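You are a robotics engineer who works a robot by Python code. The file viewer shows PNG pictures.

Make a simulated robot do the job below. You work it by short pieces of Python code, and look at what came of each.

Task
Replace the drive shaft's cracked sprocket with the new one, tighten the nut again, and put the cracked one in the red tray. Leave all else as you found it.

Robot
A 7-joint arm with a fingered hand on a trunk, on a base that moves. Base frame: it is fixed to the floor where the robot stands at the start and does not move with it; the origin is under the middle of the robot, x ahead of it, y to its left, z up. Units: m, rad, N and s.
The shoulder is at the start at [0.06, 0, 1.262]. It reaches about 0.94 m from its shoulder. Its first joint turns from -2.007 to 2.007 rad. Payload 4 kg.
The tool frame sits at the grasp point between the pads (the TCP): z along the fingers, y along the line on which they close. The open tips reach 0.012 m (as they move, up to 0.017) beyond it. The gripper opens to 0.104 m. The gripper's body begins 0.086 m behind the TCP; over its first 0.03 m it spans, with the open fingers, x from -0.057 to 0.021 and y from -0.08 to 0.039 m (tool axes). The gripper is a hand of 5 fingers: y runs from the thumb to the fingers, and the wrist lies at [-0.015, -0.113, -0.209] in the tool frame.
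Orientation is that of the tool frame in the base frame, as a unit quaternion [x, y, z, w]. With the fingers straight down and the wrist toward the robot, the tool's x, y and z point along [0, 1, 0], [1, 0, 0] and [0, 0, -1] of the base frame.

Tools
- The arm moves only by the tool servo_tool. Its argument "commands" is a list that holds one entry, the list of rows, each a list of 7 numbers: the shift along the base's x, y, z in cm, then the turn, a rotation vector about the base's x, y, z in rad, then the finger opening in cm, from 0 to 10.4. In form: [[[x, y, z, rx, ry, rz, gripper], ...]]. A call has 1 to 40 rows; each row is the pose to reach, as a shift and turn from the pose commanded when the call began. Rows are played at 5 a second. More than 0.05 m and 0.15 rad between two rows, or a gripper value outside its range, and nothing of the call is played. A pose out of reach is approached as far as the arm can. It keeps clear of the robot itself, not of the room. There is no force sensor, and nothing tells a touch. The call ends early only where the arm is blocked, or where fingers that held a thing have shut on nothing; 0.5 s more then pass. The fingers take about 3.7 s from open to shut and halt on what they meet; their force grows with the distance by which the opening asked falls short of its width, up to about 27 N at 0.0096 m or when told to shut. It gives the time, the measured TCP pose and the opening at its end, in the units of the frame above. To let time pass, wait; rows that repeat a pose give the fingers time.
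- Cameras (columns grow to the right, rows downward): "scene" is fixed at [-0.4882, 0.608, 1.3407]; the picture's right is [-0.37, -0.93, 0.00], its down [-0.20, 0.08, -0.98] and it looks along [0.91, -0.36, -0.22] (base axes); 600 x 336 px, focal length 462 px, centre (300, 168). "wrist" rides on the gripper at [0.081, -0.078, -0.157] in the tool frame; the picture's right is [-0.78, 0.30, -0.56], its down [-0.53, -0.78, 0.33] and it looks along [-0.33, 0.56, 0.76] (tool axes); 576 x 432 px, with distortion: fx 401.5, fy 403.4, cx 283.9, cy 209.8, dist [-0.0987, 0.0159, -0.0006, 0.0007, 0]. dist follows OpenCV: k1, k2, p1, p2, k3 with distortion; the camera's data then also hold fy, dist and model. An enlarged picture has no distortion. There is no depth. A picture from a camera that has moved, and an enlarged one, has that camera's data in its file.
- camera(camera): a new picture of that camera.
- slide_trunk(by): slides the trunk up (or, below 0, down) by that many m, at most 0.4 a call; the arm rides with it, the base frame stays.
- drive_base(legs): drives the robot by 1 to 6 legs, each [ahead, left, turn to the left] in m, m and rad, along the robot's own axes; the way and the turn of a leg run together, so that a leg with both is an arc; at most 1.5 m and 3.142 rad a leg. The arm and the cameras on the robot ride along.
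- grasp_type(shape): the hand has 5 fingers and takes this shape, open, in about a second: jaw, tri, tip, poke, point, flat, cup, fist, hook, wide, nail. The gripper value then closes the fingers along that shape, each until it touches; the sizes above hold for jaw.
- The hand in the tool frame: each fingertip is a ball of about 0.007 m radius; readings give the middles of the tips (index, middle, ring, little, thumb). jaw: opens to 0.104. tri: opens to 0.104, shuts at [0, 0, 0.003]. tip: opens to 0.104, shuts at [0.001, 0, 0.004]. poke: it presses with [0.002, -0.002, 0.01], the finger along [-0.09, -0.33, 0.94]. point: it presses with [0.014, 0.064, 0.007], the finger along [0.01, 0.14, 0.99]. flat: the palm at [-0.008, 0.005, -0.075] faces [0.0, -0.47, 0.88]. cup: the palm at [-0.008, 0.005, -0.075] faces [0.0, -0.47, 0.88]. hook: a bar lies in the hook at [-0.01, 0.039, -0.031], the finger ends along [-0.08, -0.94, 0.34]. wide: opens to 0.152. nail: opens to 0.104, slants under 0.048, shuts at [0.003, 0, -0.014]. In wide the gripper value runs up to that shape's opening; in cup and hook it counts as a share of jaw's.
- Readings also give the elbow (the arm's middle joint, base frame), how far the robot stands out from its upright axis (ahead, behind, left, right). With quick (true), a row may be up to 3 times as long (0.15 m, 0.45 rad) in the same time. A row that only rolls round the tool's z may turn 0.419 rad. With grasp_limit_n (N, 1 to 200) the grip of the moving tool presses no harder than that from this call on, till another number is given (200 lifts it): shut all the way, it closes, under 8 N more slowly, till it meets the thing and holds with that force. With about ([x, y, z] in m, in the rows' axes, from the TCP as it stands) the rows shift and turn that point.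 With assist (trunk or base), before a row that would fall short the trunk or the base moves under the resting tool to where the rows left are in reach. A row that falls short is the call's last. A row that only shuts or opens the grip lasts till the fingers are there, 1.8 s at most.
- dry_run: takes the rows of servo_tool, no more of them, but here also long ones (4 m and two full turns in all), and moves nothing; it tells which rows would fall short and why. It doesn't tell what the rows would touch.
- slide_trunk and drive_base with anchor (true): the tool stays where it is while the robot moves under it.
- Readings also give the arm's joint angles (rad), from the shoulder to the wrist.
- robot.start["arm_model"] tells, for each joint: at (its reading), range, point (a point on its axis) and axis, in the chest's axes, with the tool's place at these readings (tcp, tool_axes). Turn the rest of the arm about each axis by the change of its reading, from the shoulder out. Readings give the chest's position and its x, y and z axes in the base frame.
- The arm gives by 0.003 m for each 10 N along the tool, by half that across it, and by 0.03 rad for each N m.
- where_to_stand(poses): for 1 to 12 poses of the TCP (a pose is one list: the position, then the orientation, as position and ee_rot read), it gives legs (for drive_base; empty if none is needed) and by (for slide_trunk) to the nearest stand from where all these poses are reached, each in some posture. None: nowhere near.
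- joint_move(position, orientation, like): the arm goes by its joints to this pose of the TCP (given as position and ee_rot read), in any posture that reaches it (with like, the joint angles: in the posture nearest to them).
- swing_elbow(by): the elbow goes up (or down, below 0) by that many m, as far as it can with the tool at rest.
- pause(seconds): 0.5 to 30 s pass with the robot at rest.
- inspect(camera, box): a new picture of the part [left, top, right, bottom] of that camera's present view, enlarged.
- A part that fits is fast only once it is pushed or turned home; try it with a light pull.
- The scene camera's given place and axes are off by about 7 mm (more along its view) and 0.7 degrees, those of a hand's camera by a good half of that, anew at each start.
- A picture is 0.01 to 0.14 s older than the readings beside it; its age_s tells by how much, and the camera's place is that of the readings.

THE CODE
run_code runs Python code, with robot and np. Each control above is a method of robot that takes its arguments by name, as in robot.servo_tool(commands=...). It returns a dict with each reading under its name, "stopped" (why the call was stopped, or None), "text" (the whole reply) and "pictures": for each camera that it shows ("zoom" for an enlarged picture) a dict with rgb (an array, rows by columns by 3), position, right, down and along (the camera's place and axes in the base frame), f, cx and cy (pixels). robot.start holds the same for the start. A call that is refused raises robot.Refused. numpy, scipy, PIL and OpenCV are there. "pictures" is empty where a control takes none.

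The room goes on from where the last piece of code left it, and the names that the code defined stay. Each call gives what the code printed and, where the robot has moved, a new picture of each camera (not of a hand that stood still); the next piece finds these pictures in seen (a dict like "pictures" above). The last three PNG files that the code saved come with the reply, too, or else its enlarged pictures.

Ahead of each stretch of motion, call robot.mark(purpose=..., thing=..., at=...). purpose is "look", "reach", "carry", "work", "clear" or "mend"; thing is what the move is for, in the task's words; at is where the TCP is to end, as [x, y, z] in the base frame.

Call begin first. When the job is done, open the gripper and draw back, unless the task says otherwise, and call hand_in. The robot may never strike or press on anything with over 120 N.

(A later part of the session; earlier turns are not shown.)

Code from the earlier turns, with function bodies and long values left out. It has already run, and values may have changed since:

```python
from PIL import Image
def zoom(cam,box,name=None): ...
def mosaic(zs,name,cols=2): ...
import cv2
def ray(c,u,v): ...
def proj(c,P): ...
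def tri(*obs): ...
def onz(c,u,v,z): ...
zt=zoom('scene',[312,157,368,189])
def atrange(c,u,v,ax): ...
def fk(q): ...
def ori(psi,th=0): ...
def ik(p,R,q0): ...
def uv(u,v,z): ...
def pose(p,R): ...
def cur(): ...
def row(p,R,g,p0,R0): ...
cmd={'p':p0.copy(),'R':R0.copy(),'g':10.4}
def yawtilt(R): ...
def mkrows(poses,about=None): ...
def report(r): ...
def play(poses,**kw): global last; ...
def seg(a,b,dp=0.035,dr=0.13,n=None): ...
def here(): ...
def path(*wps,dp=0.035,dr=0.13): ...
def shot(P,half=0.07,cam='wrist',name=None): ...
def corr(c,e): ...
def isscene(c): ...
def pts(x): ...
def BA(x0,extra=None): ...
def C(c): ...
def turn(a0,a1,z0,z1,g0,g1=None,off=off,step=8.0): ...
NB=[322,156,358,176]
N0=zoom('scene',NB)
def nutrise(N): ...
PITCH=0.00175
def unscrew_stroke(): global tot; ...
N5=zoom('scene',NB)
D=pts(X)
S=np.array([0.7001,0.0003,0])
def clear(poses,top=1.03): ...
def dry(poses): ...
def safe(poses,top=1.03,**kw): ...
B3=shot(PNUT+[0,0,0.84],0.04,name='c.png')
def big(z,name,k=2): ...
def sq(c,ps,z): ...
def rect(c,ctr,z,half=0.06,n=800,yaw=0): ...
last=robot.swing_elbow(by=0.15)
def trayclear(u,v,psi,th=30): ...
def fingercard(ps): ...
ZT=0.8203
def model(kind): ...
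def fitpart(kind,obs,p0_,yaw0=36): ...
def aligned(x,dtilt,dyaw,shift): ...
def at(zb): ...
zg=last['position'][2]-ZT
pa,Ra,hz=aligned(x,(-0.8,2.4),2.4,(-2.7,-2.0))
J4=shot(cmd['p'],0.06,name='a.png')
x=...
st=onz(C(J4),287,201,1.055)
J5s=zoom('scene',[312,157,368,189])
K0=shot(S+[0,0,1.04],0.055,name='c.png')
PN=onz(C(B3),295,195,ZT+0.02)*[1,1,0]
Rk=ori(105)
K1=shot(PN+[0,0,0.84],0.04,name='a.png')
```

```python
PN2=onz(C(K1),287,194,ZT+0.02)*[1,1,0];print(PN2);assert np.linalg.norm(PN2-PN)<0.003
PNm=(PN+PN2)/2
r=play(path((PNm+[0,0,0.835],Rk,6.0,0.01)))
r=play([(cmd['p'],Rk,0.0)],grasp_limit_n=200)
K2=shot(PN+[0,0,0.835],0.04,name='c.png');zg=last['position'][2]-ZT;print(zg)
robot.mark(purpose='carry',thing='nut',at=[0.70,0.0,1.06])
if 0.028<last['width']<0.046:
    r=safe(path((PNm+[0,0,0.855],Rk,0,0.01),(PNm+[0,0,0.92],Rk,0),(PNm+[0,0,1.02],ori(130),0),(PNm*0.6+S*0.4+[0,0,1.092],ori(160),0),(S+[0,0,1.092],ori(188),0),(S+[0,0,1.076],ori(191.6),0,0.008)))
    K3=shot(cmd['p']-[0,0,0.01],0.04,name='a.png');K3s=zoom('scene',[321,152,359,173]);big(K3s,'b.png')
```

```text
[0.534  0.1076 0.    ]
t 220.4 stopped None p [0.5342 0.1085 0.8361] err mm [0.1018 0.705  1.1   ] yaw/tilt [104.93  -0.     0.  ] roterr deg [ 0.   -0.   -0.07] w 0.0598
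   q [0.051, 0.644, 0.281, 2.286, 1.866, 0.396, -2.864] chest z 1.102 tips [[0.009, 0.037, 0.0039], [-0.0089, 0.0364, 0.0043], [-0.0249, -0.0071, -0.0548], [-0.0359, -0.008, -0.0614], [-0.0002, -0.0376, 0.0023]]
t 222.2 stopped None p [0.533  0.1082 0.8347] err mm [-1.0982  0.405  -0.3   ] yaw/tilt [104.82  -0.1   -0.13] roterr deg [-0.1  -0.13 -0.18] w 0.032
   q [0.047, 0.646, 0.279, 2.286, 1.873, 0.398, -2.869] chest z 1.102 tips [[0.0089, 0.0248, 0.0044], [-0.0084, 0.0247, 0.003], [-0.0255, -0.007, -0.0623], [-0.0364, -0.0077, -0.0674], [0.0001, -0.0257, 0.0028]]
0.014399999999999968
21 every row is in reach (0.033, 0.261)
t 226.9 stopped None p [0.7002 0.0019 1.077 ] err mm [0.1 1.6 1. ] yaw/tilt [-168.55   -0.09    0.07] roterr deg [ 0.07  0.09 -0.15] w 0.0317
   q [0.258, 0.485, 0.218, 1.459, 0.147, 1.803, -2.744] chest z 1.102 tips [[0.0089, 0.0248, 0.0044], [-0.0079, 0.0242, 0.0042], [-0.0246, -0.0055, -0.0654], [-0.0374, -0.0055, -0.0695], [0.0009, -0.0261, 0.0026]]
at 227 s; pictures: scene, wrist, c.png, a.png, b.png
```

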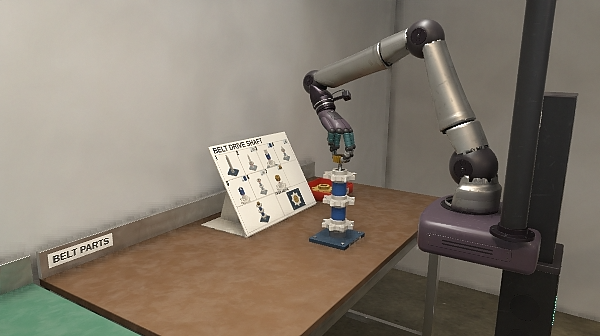

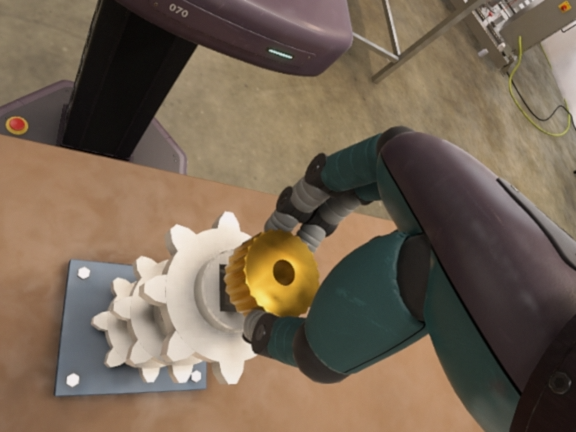

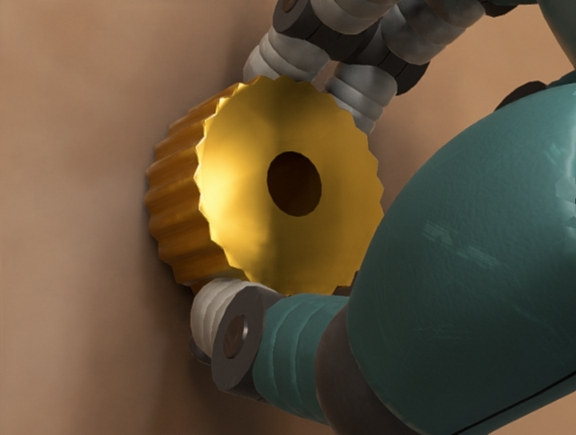

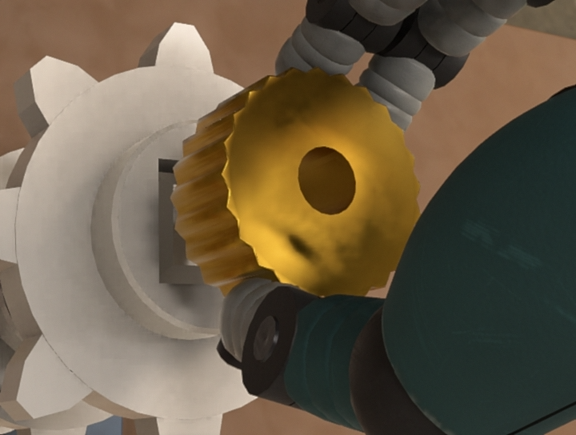

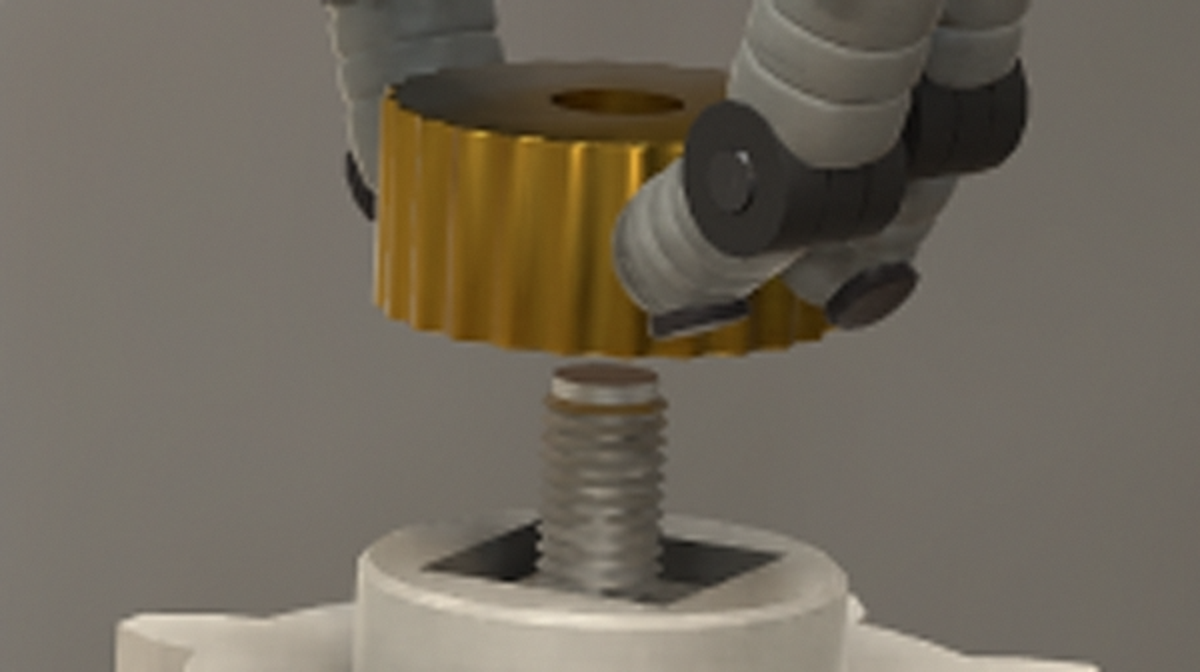

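```python
K3b=shot(S+[0,0,0.84],0.09,name='a.png')
Pn_,e=tri((C(K3),327,180),(C(K3s),309,50.5));print(Pn_,e)
print('wrist only',onz(C(K3),327,180,last['position'][2]-zg+0.02))
print('stud scene',atrange(C(K3s),303,188,S),'nut scene',atrange(C(K3s),309,50.5,S))
Pk=sq(K0,[(250,146),(336,156),(335,249.5),(246.5,243)],1.038);print(Pk)
print(onz(C(K3),158.5,158.5,1.038),onz(C(K3),160,283,1.038),onz(C(K0),322.5,182,1.056))
print(proj(C(K3b),[D['NR'],D['FR'],D['FL']]))
p,R_=K2['tcp'];print('on table in tool',R_.T@(onz(C(K2),294,184,ZT+0.02)-p))
p,R_=K3['tcp'];print('now in tool',R_.T@(Pn_-p))
Image.fromarray(np.hstack([rect(K2,onz(C(K2),294,184,ZT+0.02),ZT+0.02,0.03,500,105),rect(K3,Pn_,Pn_[2],0.03,500,191.6)])).save('b.png')
```

```text
[ 0.7012 -0.0004  1.0818] [0.0002011685852501044, 0.00020116858525005563]
wrist only [ 0.7017 -0.0006  1.0826]
stud scene [0.7    0.0001 1.056 ] nut scene [ 0.6999 -0.      1.0821]
centre [0.7012 0.0013 1.038 ] sides [0.0264 0.0262 0.0259 0.0257] ang [37.4492 36.3015 36.5336 37.3161]
[[ 0.6829  0.0037  1.038 ]
 [ 0.7039  0.0197  1.038 ]
 [ 0.7194 -0.0014  1.038 ]
 [ 0.6985 -0.0168  1.038 ]]
[ 0.698  -0.0182  1.038 ] [ 0.7186 -0.0027  1.038 ] [0.7006 0.0016 1.056 ]
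[[182.1153  86.0265]
 [150.3439 314.9943]
 [417.4265 298.4259]]
on table in tool [ 0.0001 -0.     -0.0056]
now in tool [ 0.0025 -0.0005 -0.0048]
at 227 s; pictures: a.png, b.png
```

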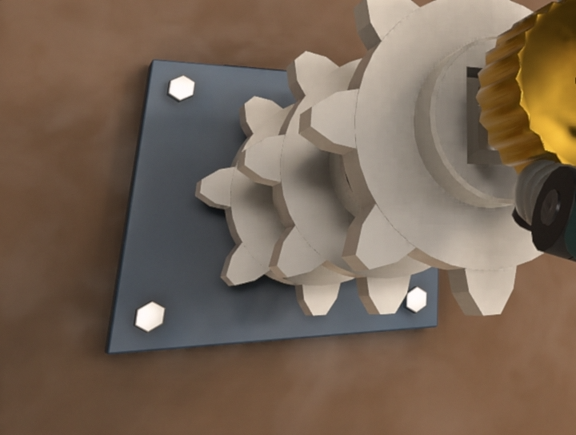

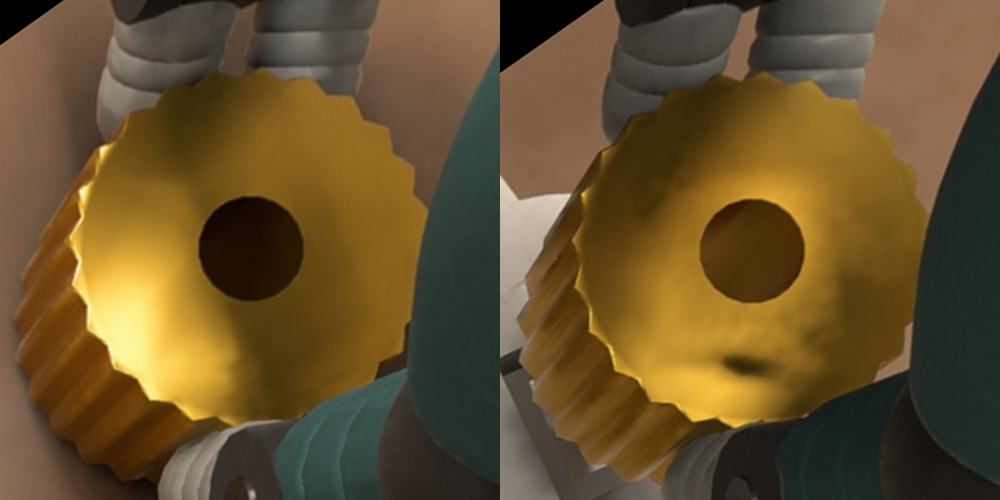

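```python
Rk=ori(191.6);pk=cmd['p']+[-0.001,0.0008,-0.004]
r=play(path((pk,Rk,0,0.002)))
K4=shot(cmd['p']-[0,0,0.01],0.04,name='a.png');K4s=zoom('scene',[321,152,359,173]);big(K4s,'b.png')
def hole_w(K):
    # the nut is fixed in the hand: carry the hole's ray over and refine by template
    o,d=ray(K3,327,180);x_=d@K3['right']/(d@K3['along']);y_=d@K3['down']/(d@K3['along'])
    return K['f']*x_+K['cx'],K['f']*y_+K['cy']
print(hole_w(K4),onz(C(K4),*hole_w(K4),last['position'][2]+0.0048))
```

```text
t 228.1 stopped None p [0.6994 0.0022 1.0737] err mm [0.3 1.1 1.7] yaw/tilt [-168.55   -0.09    0.07] roterr deg [ 0.07  0.09 -0.15] w 0.0309
   q [0.257, 0.489, 0.22, 1.468, 0.147, 1.792, -2.744] chest z 1.102 tips [[0.0089, 0.0248, 0.0044], [-0.0086, 0.0235, 0.0044], [-0.0249, -0.0037, -0.0659], [-0.0374, -0.0055, -0.0695], [0.0021, -0.0259, 0.0031]]
(np.float64(329.7761958369243), np.float64(178.73118702146962)) [0.7    0.0007 1.0785]
at 228 s; pictures: scene, wrist, a.png, b.png
```

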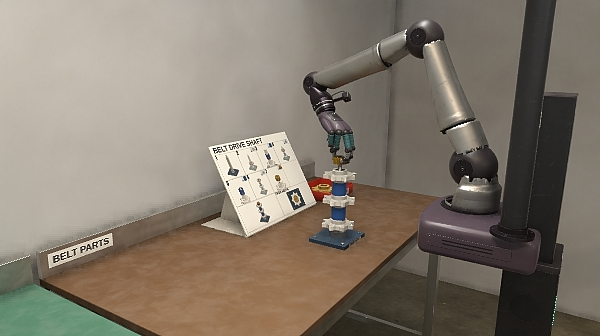

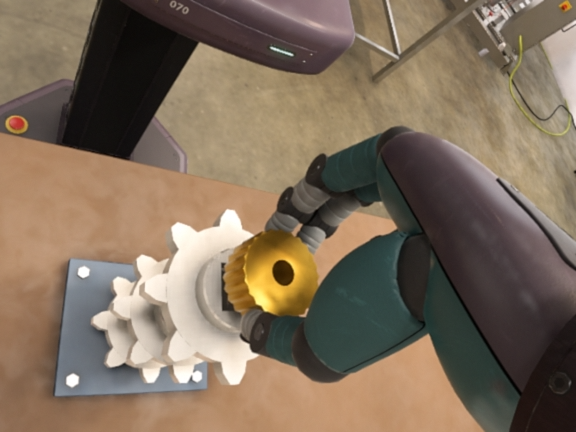

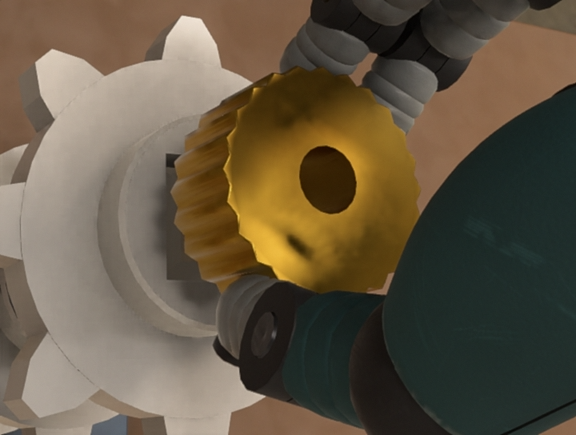

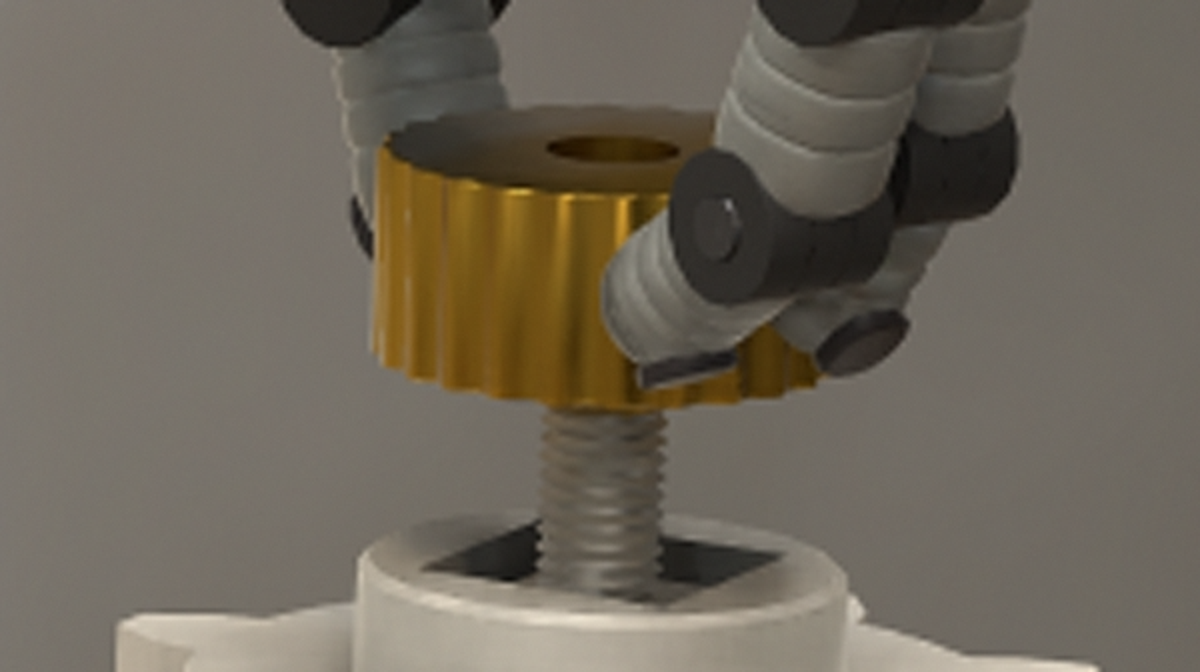

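```python
print(tri((C(K4),328,179.5),(C(K4s),307,74.5)))
r=play(path((np.r_[pk[:2],1.057],Rk,0,0.002)))
K5=shot(cmd['p']-[0,0,0.005],0.04,name='a.png');N7=zoom('scene',NB);print(nutrise(N7));mosaic([N5,N7],'b.png')
```

```text
(array([0.6997, 0.0006, 1.0776]), [0.0002853809571537901, 0.00028538095715358074])
t 229.9 stopped None p [0.6992 0.0005 1.0595] err mm [ 0.1 -0.6  2.5] yaw/tilt [-168.55   -0.09    0.07] roterr deg [ 0.07  0.09 -0.15] w 0.031
   q [0.258, 0.504, 0.22, 1.485, 0.141, 1.759, -2.751] chest z 1.1021 tips [[0.0089, 0.0248, 0.0044], [-0.0086, 0.0235, 0.0044], [-0.0249, -0.0037, -0.0659], [-0.0374, -0.0055, -0.0695], [-0.0004, -0.0257, 0.0024]]
(6.9, 0.37, 0.83)
at 230 s; pictures: scene, wrist, a.png, b.png
```

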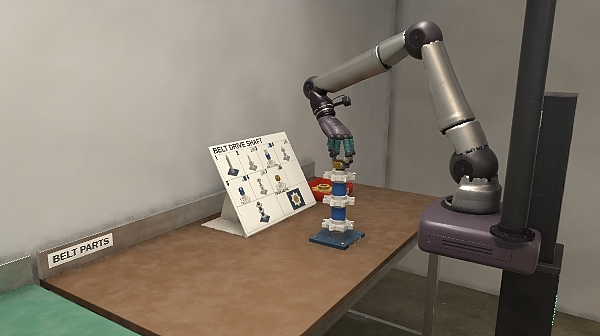

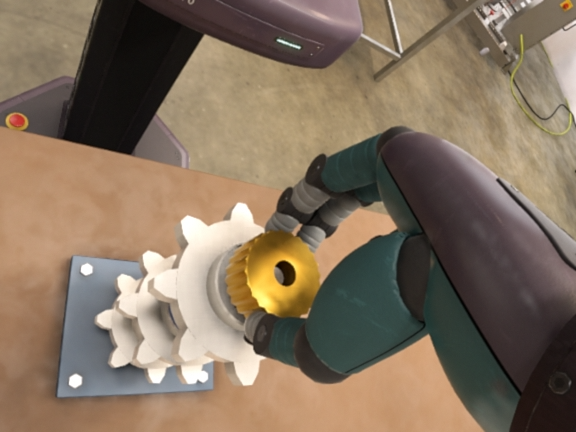

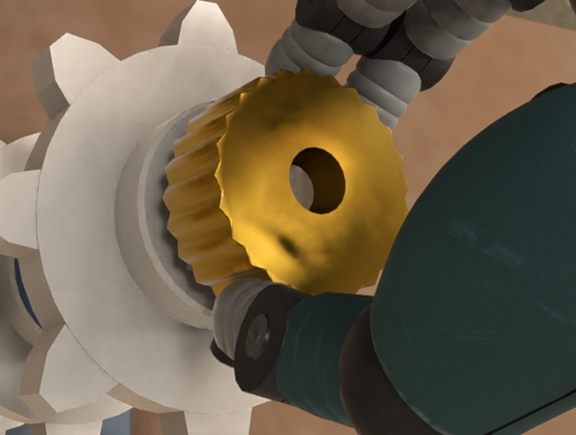

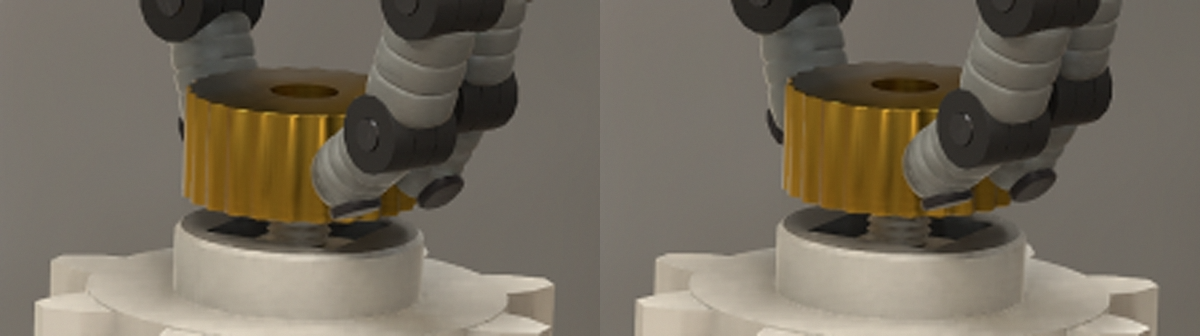

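```python
robot.mark(purpose='work',thing='nut',at=[0.70,0.0,1.056])
o1=np.array([0.0008,-0.0006,0])
ps=turn(191.6,-113.4,1.057,1.0558,0.0,off=o1,step=10);print(dry(ps))
r=play(ps)
N8=zoom('scene',NB);print(nutrise(N8));mosaic([N7,N8],'b.png');K6=shot(S+[0,0,1.055],0.04,name='a.png')
```

```text
every row is in reach
t 236.8 stopped None p [0.6972 0.0007 1.0569] err mm [-1.9275  0.6329  1.1   ] yaw/tilt [-113.07    0.02    0.11] roterr deg [-0.11  0.02  0.33] w 0.0307
   q [0.185, 0.48, 0.412, 1.56, -0.36, 1.773, 2.904] chest z 1.1022 tips [[0.0089, 0.0248, 0.0044], [-0.0086, 0.0235, 0.0044], [-0.0249, -0.0037, -0.0659], [-0.0374, -0.0055, -0.0695], [0.0006, -0.0259, 0.0025]]
(5.42, 0.18, 0.89)
at 237 s; pictures: scene, wrist, b.png, a.png
```

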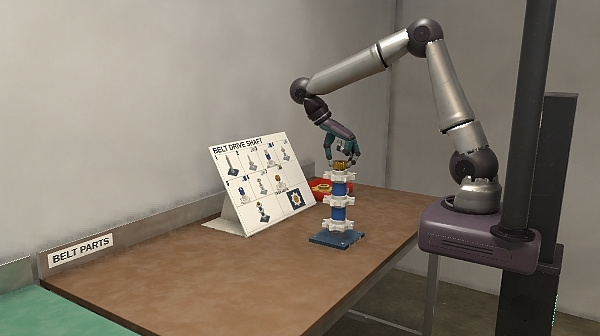

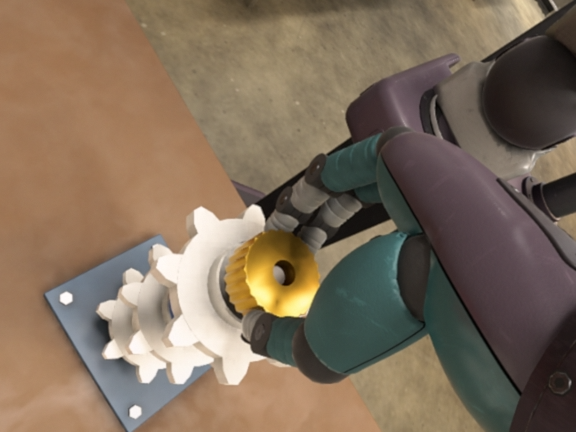

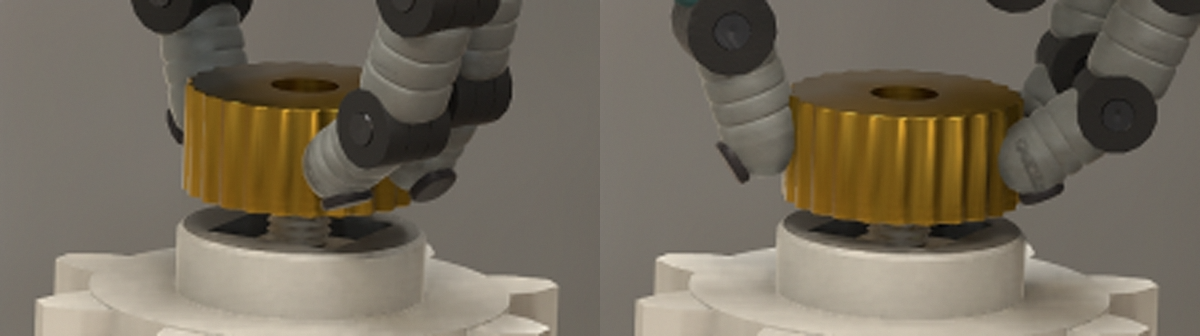

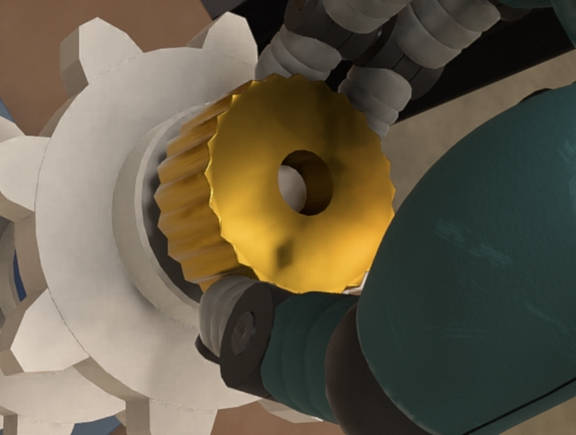

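```python
o2=np.array([0.0,0.0002,0])
def regrip(rise,a0=-113.4,a1=191.6):
    z=1.052+rise
    R=ori(a0);R1=ori(a1)
    return play([(S+[0,0,z]-R@o2,R,0.0),(S+[0,0,z]-R@o2,R,5.8)]+turn(a0,a1,z,z,5.8,off=o2,step=20)+[(S+[0,0,z]-R1@o2,R1,0.0)])
rise=0.0055
robot.mark(purpose='work',thing='nut',at=[0.70,0.0,1.052])
for i in range(3):
    r=regrip(rise)
    if r['stopped']: break
    r=play(turn(191.6,-113.4,1.0515+rise,1.0515+rise-PITCH*305/360,0.0,off=o2,step=12))
    rise-=PITCH*305/360
    N9=zoom('scene',NB);nr=nutrise(N9);print('>>',rise*985,nr)
    if r['stopped'] or abs(nr[0]-985*rise)>0.3: break
mosaic([N8,N9],'b.png');K7=shot(S+[0,0,1.052],0.04,name='a.png')
```

```text
t 243.8 stopped None p [0.699  0.0006 1.0584] err mm [-1.2959  0.2598  0.9   ] yaw/tilt [-168.55    0.15    0.18] roterr deg [-0.18  0.14 -0.15] w 0.0348
   q [0.087, 0.499, -0.021, 1.489, 0.213, 1.772, -2.834] chest z 1.101 tips [[0.0101, 0.0243, 0.0038], [-0.0095, 0.0246, 0.0028], [-0.0248, -0.0071, -0.0623], [-0.0361, -0.0077, -0.0671], [0.0002, -0.0261, 0.0035]]
t 249.7 stopped None p [0.6991 0.     1.0552] err mm [-1.0794 -0.4836 -0.3174] yaw/tilt [-113.43    0.11   -0.02] roterr deg [-0.02 -0.11 -0.03] w 0.0322
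   q [0.119, 0.471, 0.319, 1.56, -0.332, 1.758, 2.878] chest z 1.1015 tips [[0.009, 0.0251, 0.0036], [-0.0095, 0.0246, 0.0028], [-0.026, -0.004, -0.066], [-0.0367, -0.0058, -0.0709], [0.0002, -0.0261, 0.0035]]
>> 3.957100694444444 (3.97, 0.18, 0.91)
t 256.6 stopped None p [0.7001 0.0014 1.0556] err mm [-0.1959  1.0598 -0.4174] yaw/tilt [-168.72   -0.16   -0.02] roterr deg [ 0.16  0.02 -0.32] w 0.0332
   q [0.072, 0.499, -0.042, 1.491, 0.22, 1.766, -2.841] chest z 1.1013 tips [[0.009, 0.0251, 0.0036], [-0.0084, 0.0246, 0.0037], [-0.0257, -0.0066, -0.0617], [-0.0358, -0.0073, -0.0684], [0.0002, -0.0261, 0.0035]]
t 262.5 stopped None p [0.6985 0.0001 1.0544] err mm [-1.6794 -0.3836  0.3653] yaw/tilt [-113.54    0.      0.  ] roterr deg [ 0.    0.   -0.14] w 0.0313
   q [0.117, 0.471, 0.316, 1.564, -0.332, 1.752, 2.882] chest z 1.1015 tips [[0.0079, 0.025, 0.0041], [-0.0084, 0.0246, 0.0037], [-0.0252, -0.0048, -0.0667], [-0.037, -0.0047, -0.0697], [0.0002, -0.0261, 0.0035]]
>> 2.496701388888888 (2.49, 0.0, 0.92)
t 269.3 stopped None p [0.7    0.0015 1.0547] err mm [-0.2959  1.1598  0.1653] yaw/tilt [-168.55    0.23    0.1 ] roterr deg [-0.25  0.06 -0.15] w 0.0323
   q [0.079, 0.503, -0.031, 1.492, 0.213, 1.763, -2.836] chest z 1.1016 tips [[0.0098, 0.0246, 0.0039], [-0.0096, 0.0236, 0.0034], [-0.0245, -0.007, -0.0624], [-0.036, -0.0073, -0.0665], [0.0002, -0.0261, 0.0035]]
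t 275.2 stopped None p [0.6995 0.0013 1.0536] err mm [-0.6794  0.8164  1.0479] yaw/tilt [-113.65   -0.04    0.36] roterr deg [-0.31  0.18 -0.25] w 0.0304
   q [0.099, 0.475, 0.29, 1.56, -0.325, 1.752, 2.871] chest z 1.1022 tips [[0.0098, 0.0246, 0.0039], [-0.0096, 0.0236, 0.0034], [-0.0256, -0.0043, -0.0655], [-0.037, -0.0057, -0.0715], [-0.0005, -0.0261, 0.0031]]
>> 1.0363020833333323 (1.07, 0.0, 0.95)
at 275 s; pictures: scene, wrist, b.png, a.png
```

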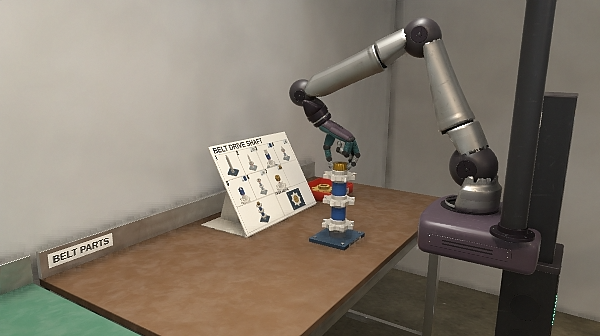

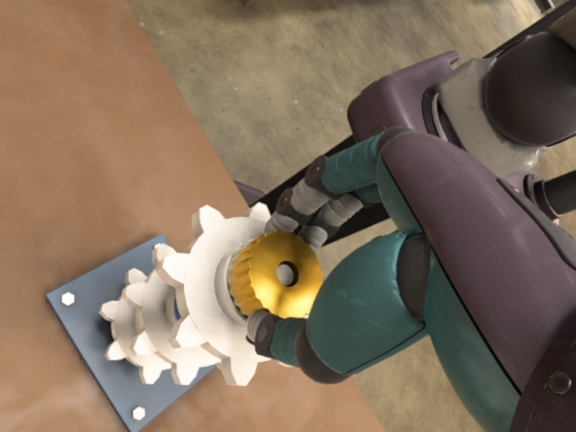

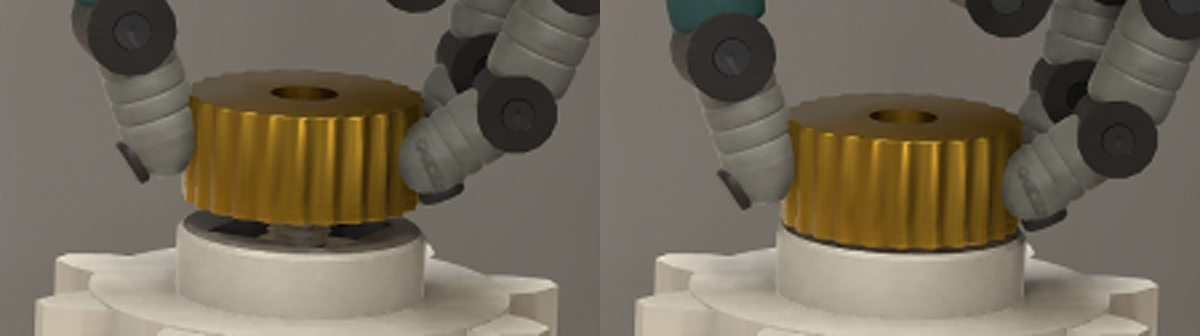

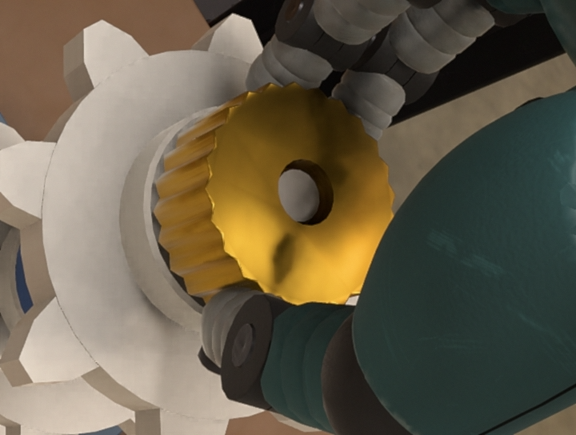

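```python
r=regrip(rise)
def strip(K,zt_):
    c=C(K);u,v=proj(c,S+[0,0,zt_])[0]
    yw=yawtilt(K['tcp'][1])[0]
    a=np.radians(yw+np.linspace(20,170,1050));rr=np.linspace(0.0245,0.0185,80)
    A,Rr=np.meshgrid(a,rr);P=np.stack([S[0]+Rr*np.cos(A),S[1]+Rr*np.sin(A),np.full_like(A,zt_)],-1).reshape(-1,3)
    m=proj(c,P).reshape(80,1050,2).astype(np.float32)
    return cv2.remap(K['rgb'],m[...,0],m[...,1],cv2.INTER_CUBIC)
WB=[222,222,342,322]
def wz():
    z=zoom('wrist',WB);z['tcp']=cur();return z
T=[wz()]
r=play(turn(191.6,-8.4,1.0526,1.0516,0.0,off=o2,step=12));T.append(wz());print(nutrise(zoom('scene',NB)))
r=play(turn(-8.4,-32.4,1.0516,1.0515,0.0,off=o2,step=4));T.append(wz());N10=zoom('scene',NB);print(nutrise(N10))
mosaic(T,'a.png');mosaic([N0,N10],'b.png')
```

```text
t 282.0 stopped None p [0.6991 0.0011 1.0538] err mm [-1.1959  0.7598  0.7479] yaw/tilt [-168.39   -0.13   -0.34] roterr deg [ 0.19 -0.31  0.01] w 0.0323
   q [0.094, 0.499, -0.01, 1.499, 0.206, 1.754, -2.836] chest z 1.1023 tips [[0.0094, 0.0229, 0.0041], [-0.0089, 0.0239, 0.0038], [-0.0238, -0.0074, -0.0621], [-0.0358, -0.0069, -0.0671], [-0.0003, -0.0261, 0.0023]]
t 286.1 stopped None p [ 0.7002 -0.0008  1.0516] err mm [ 0.2979 -1.1292  0.    ] yaw/tilt [-8.19  0.18  0.31] roterr deg [ 0.14 -0.34  0.21] w 0.0311
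   q [0.248, -0.016, 0.433, 2.159, -0.794, 0.759, 1.499] chest z 1.1023 tips [[0.0085, 0.0242, 0.0045], [-0.009, 0.0257, 0.0037], [-0.0251, -0.0034, -0.0644], [-0.0373, -0.006, -0.0707], [-0.0003, -0.0261, 0.0023]]
(13.78, -6.42, 0.49)
t 287.7 stopped None p [ 0.7004 -0.0008  1.0514] err mm [ 0.4689 -1.2072 -0.1   ] yaw/tilt [-32.36   0.15   0.21] roterr deg [ 0.01 -0.26  0.04] w 0.0311
   q [0.173, 0.119, 0.463, 2.032, -0.806, 1.101, 1.908] chest z 1.1016 tips [[0.0085, 0.0242, 0.0045], [-0.009, 0.0257, 0.0037], [-0.0251, -0.0034, -0.0644], [-0.0373, -0.006, -0.0707], [-0.0003, -0.0261, 0.0023]]
(12.15, 7.34, 0.4)
at 288 s; pictures: scene, wrist, a.png, b.png
```

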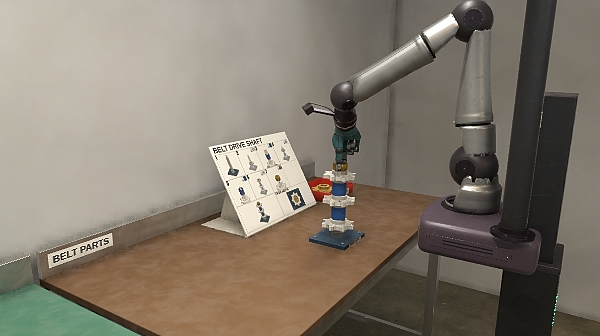

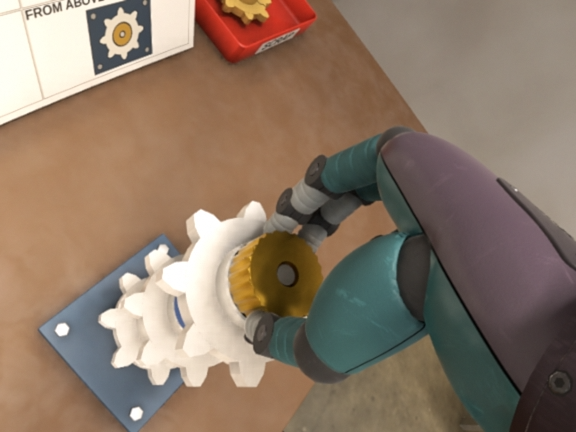

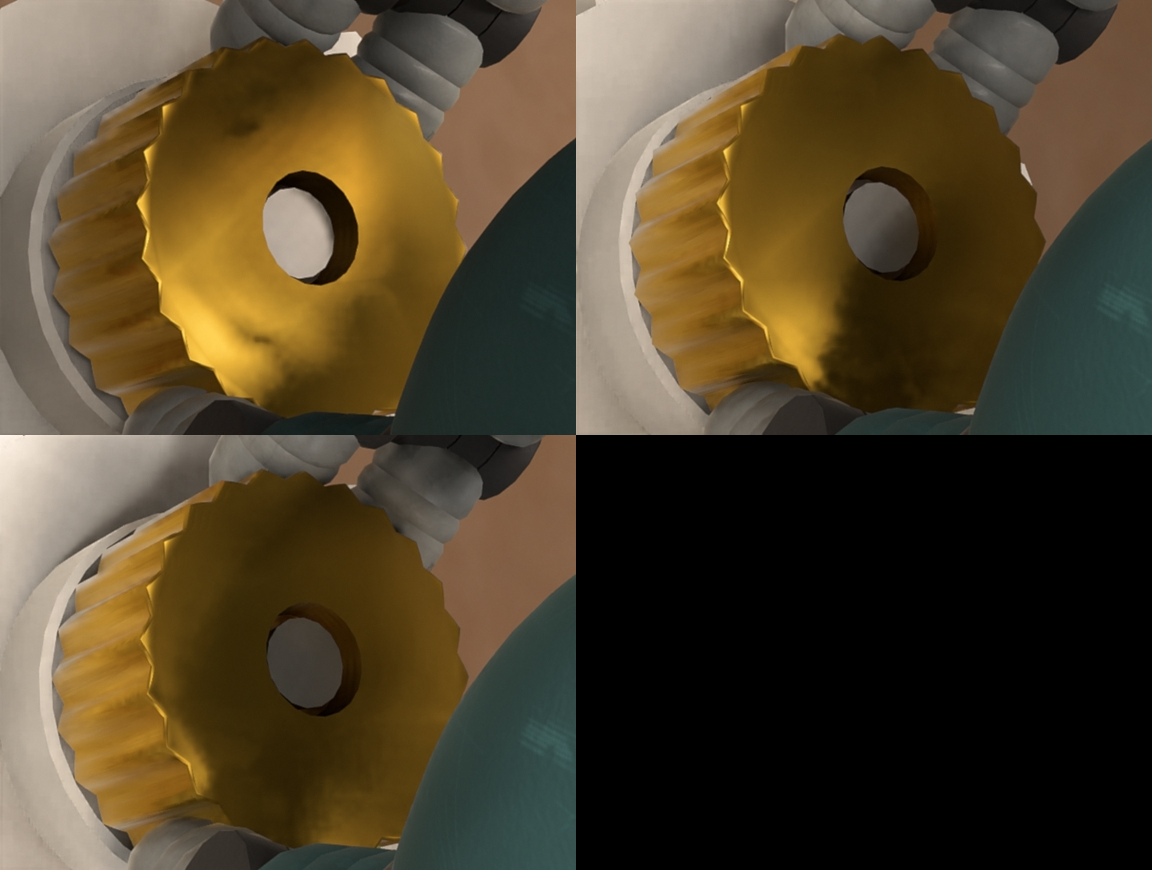

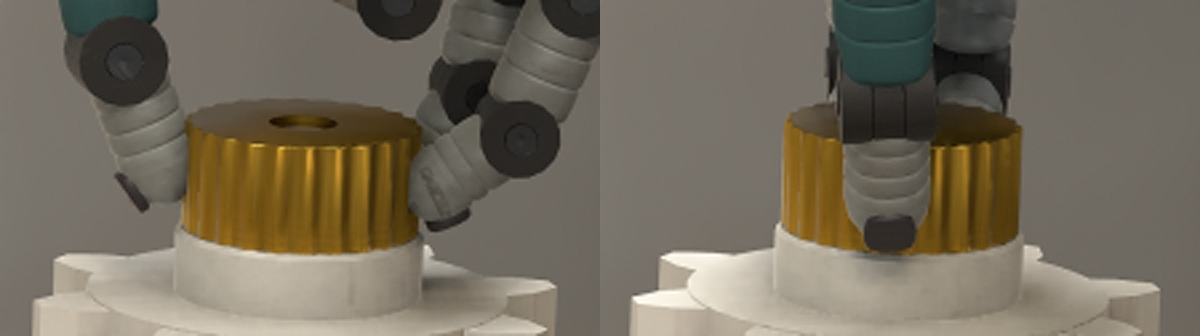

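```python
T=[T[-1]]
r=play(turn(-32.4,-41.4,1.0515,1.0515,0.0,off=o2,step=3));T.append(wz())
if not r['stopped']:
    r=play(turn(-41.4,-50.4,1.0515,1.0515,0.0,off=o2,step=3));T.append(wz())
N11=zoom('scene',NB)
mosaic(T,'a.png');mosaic([N10,N11],'b.png')
```

```text
t 288.7 stopped None p [ 0.7005 -0.0008  1.0515] err mm [ 0.55   -1.2323  0.    ] yaw/tilt [-41.07  -0.09   0.21] roterr deg [-0.21 -0.09  0.33] w 0.0311
   q [0.147, 0.169, 0.456, 1.977, -0.782, 1.211, 2.028] chest z 1.1016 tips [[0.0085, 0.0242, 0.0045], [-0.009, 0.0257, 0.0037], [-0.0251, -0.0034, -0.0644], [-0.0373, -0.006, -0.0707], [-0.0003, -0.0261, 0.0023]]
t 289.6 stopped None p [ 0.7004 -0.0007  1.0514] err mm [ 0.4275 -1.1541 -0.1   ] yaw/tilt [-50.23  -0.08   0.22] roterr deg [-0.22 -0.08  0.17] w 0.0311
   q [0.122, 0.22, 0.443, 1.92, -0.747, 1.312, 2.143] chest z 1.1017 tips [[0.0085, 0.0242, 0.0045], [-0.009, 0.0257, 0.0037], [-0.0251, -0.0034, -0.0644], [-0.0373, -0.006, -0.0707], [-0.0008, -0.0268, 0.0029]]
at 290 s; pictures: scene, wrist, a.png, b.png
```

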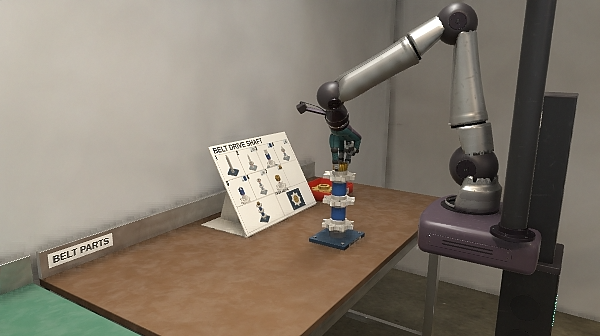

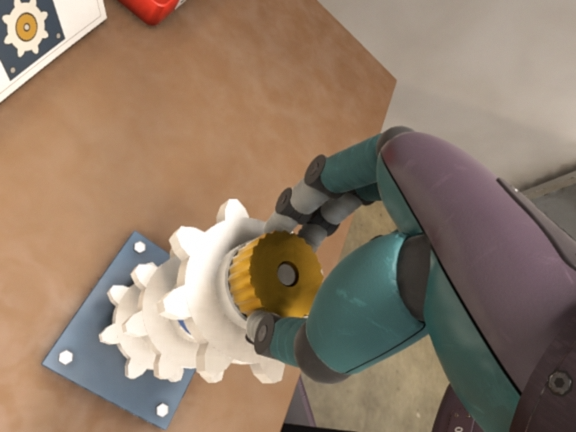

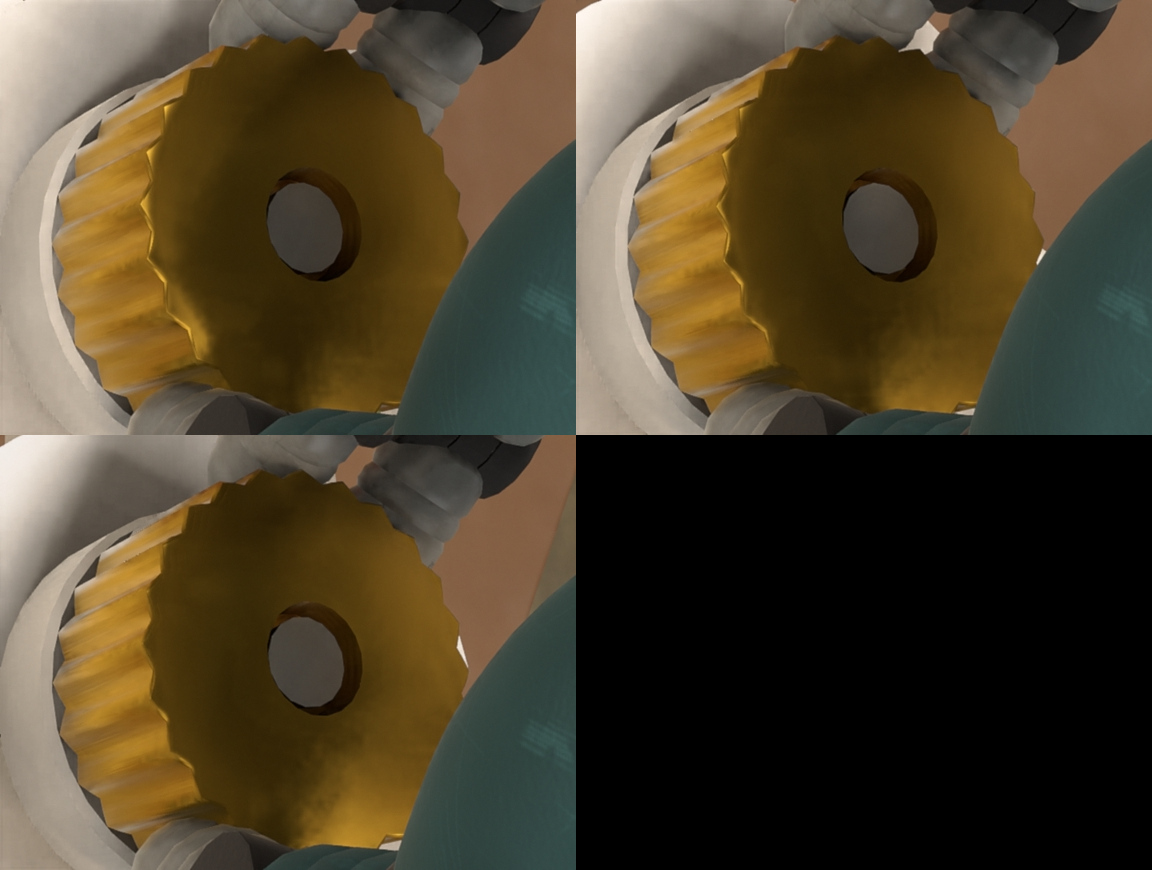

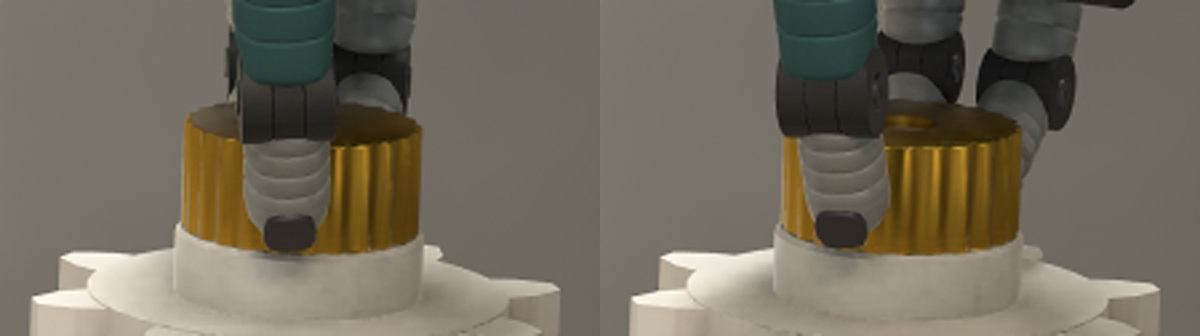

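```python
def knurl(K):
    # phase of the knurl's lower outline against the white hub, in the picture
    im=K['rgb'].astype(float);m=((im[...,0]-im[...,2])/(im[...,0]+5)>0.45)
    xs=np.array([np.argmax(m[y,30:140])+30 for y in range(150,370)],float);y=np.arange(150,370)
    d=xs-np.polyval(np.polyfit(y,xs,2),y)
    return round(float(np.angle((-d*np.exp(2j*np.pi*(y-245)/50)).sum())/2/np.pi*15),2)
print([knurl(t) for t in T])
k0=knurl(T[0]);T=[T[-1]];a=-50.4
for i in range(3):
    r=play(turn(a,a-10,1.0515,1.0515,0.0,off=o2,step=3.4));a-=10;T.append(wz());k=knurl(T[-1]);print('>>',a,k)
    lag=yawtilt(cur()[1])[0]-a
    if r['stopped'] or abs(k-k0)>3 or lag>1.2: break
N12=zoom('scene',NB);print(nutrise(N12))
mosaic(T,'a.png');mosaic([N0,N12],'b.png')
```

```text
[1.68, 2.34, 2.86]
t 290.6 stopped None p [ 0.7006 -0.0006  1.0514] err mm [ 0.5988 -1.0739 -0.1   ] yaw/tilt [-59.98  -0.25   0.05] roterr deg [-0.17  0.19  0.42] w 0.0307
   q [0.103, 0.272, 0.421, 1.854, -0.695, 1.412, 2.255] chest z 1.1005 tips [[0.0085, 0.0242, 0.0045], [-0.009, 0.0257, 0.0037], [-0.0251, -0.0034, -0.0644], [-0.0373, -0.006, -0.0707], [-0.0008, -0.0268, 0.0029]]
>> -60.4 4.97
(14.18, 5.69, 0.56)
at 291 s; pictures: scene, wrist, a.png, b.png
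```

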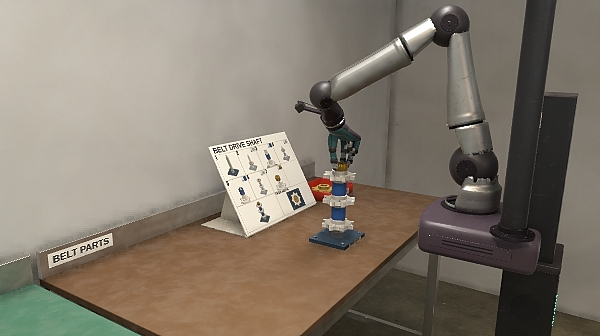

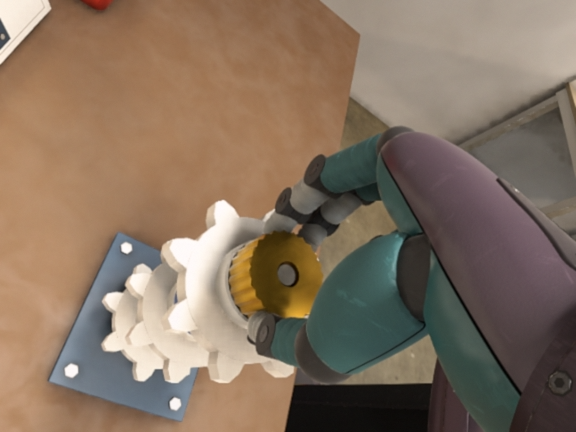

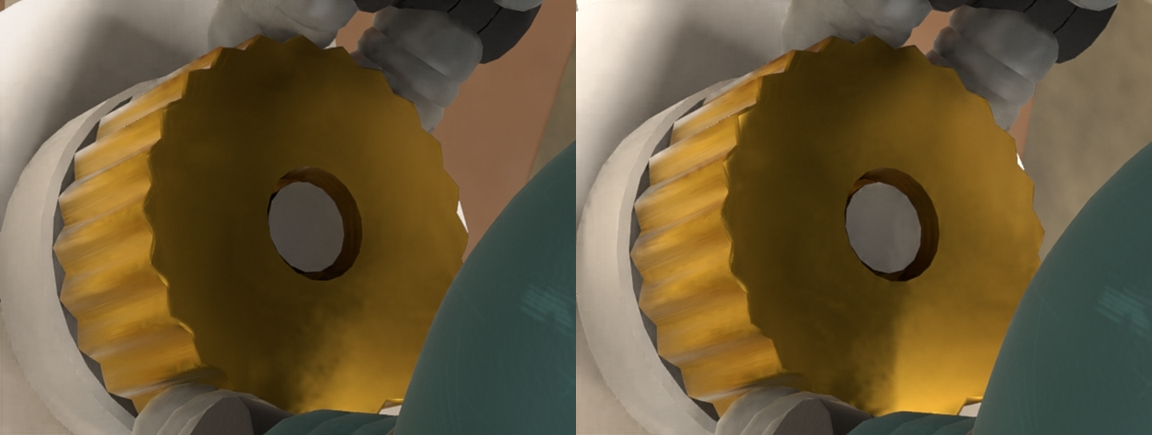

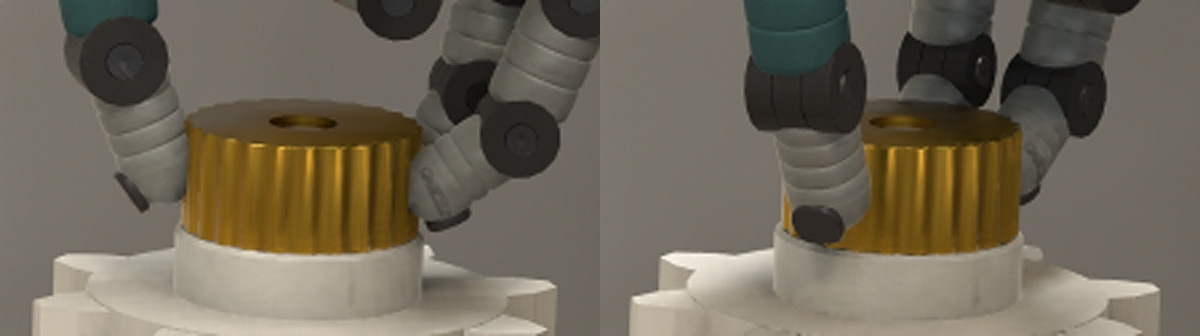

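```python
kp=knurl(T[-1]);T=[T[-1]]
for i in range(3):
    y0=yawtilt(cur()[1])[0]
    r=play(turn(a,a-8,1.0515,1.0515,0.0,off=o2,step=2.7));a-=8;T.append(wz());k=knurl(T[-1])
    sl=(k-kp+3)%15-3;kp=k;y1=yawtilt(cur()[1])[0]
    print('>>',a,'slip',sl,'nut turned',y0-y1-sl,'lag',y1-a)
    if r['stopped'] or y0-y1-sl<2: break
N13=zoom('scene',NB);print(nutrise(N13))
mosaic(T,'a.png');mosaic([N0,N13],'b.png')
```

```text
t 291.5 stopped None p [ 0.7005 -0.0006  1.0512] err mm [ 0.4736 -1.086  -0.3   ] yaw/tilt [-67.85  -0.29   0.29] roterr deg [-0.38  0.16  0.55] w 0.0312
   q [0.086, 0.312, 0.401, 1.803, -0.654, 1.485, 2.349] chest z 1.1006 tips [[0.0085, 0.0242, 0.0045], [-0.009, 0.0257, 0.0037], [-0.0251, -0.0034, -0.0644], [-0.0373, -0.006, -0.0707], [-0.0021, -0.0253, 0.0016]]
>> -68.4 slip 0.4900000000000002 nut turned 7.379452078613854 lag 0.5484877002977413
t 292.5 stopped None p [ 0.7007 -0.0008  1.0512] err mm [ 0.647  -1.2944 -0.3   ] yaw/tilt [-75.52  -0.04   0.34] roterr deg [-0.34 -0.04  0.88] w 0.0312
   q [0.101, 0.353, 0.412, 1.758, -0.618, 1.55, 2.452] chest z 1.101 tips [[0.0085, 0.0242, 0.0045], [-0.009, 0.0257, 0.0037], [-0.0251, -0.0034, -0.0644], [-0.0373, -0.006, -0.0707], [-0.0017, -0.0268, 0.0025]]
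>> -76.4 slip 0.23000000000000043 nut turned 7.440905768890136 lag 0.8775819314076045
t 293.5 stopped None p [0.7    0.0005 1.0514] err mm [-0.0805  0.001  -0.1   ] yaw/tilt [-83.46   0.09   0.35] roterr deg [-0.34 -0.13  0.94] w 0.0309
   q [0.096, 0.382, 0.389, 1.712, -0.564, 1.602, 2.541] chest z 1.101 tips [[0.0085, 0.0242, 0.0045], [-0.009, 0.0257, 0.0037], [-0.0251, -0.0034, -0.0644], [-0.0373, -0.006, -0.0707], [-0.0021, -0.0263, 0.0013]]
>> -84.4 slip 2.6499999999999986 nut turned 5.290165588548483 lag 0.9374163428591231
(-0.05, -0.18, 0.91)
at 293 s; pictures: scene, wrist, a.png, b.png
```

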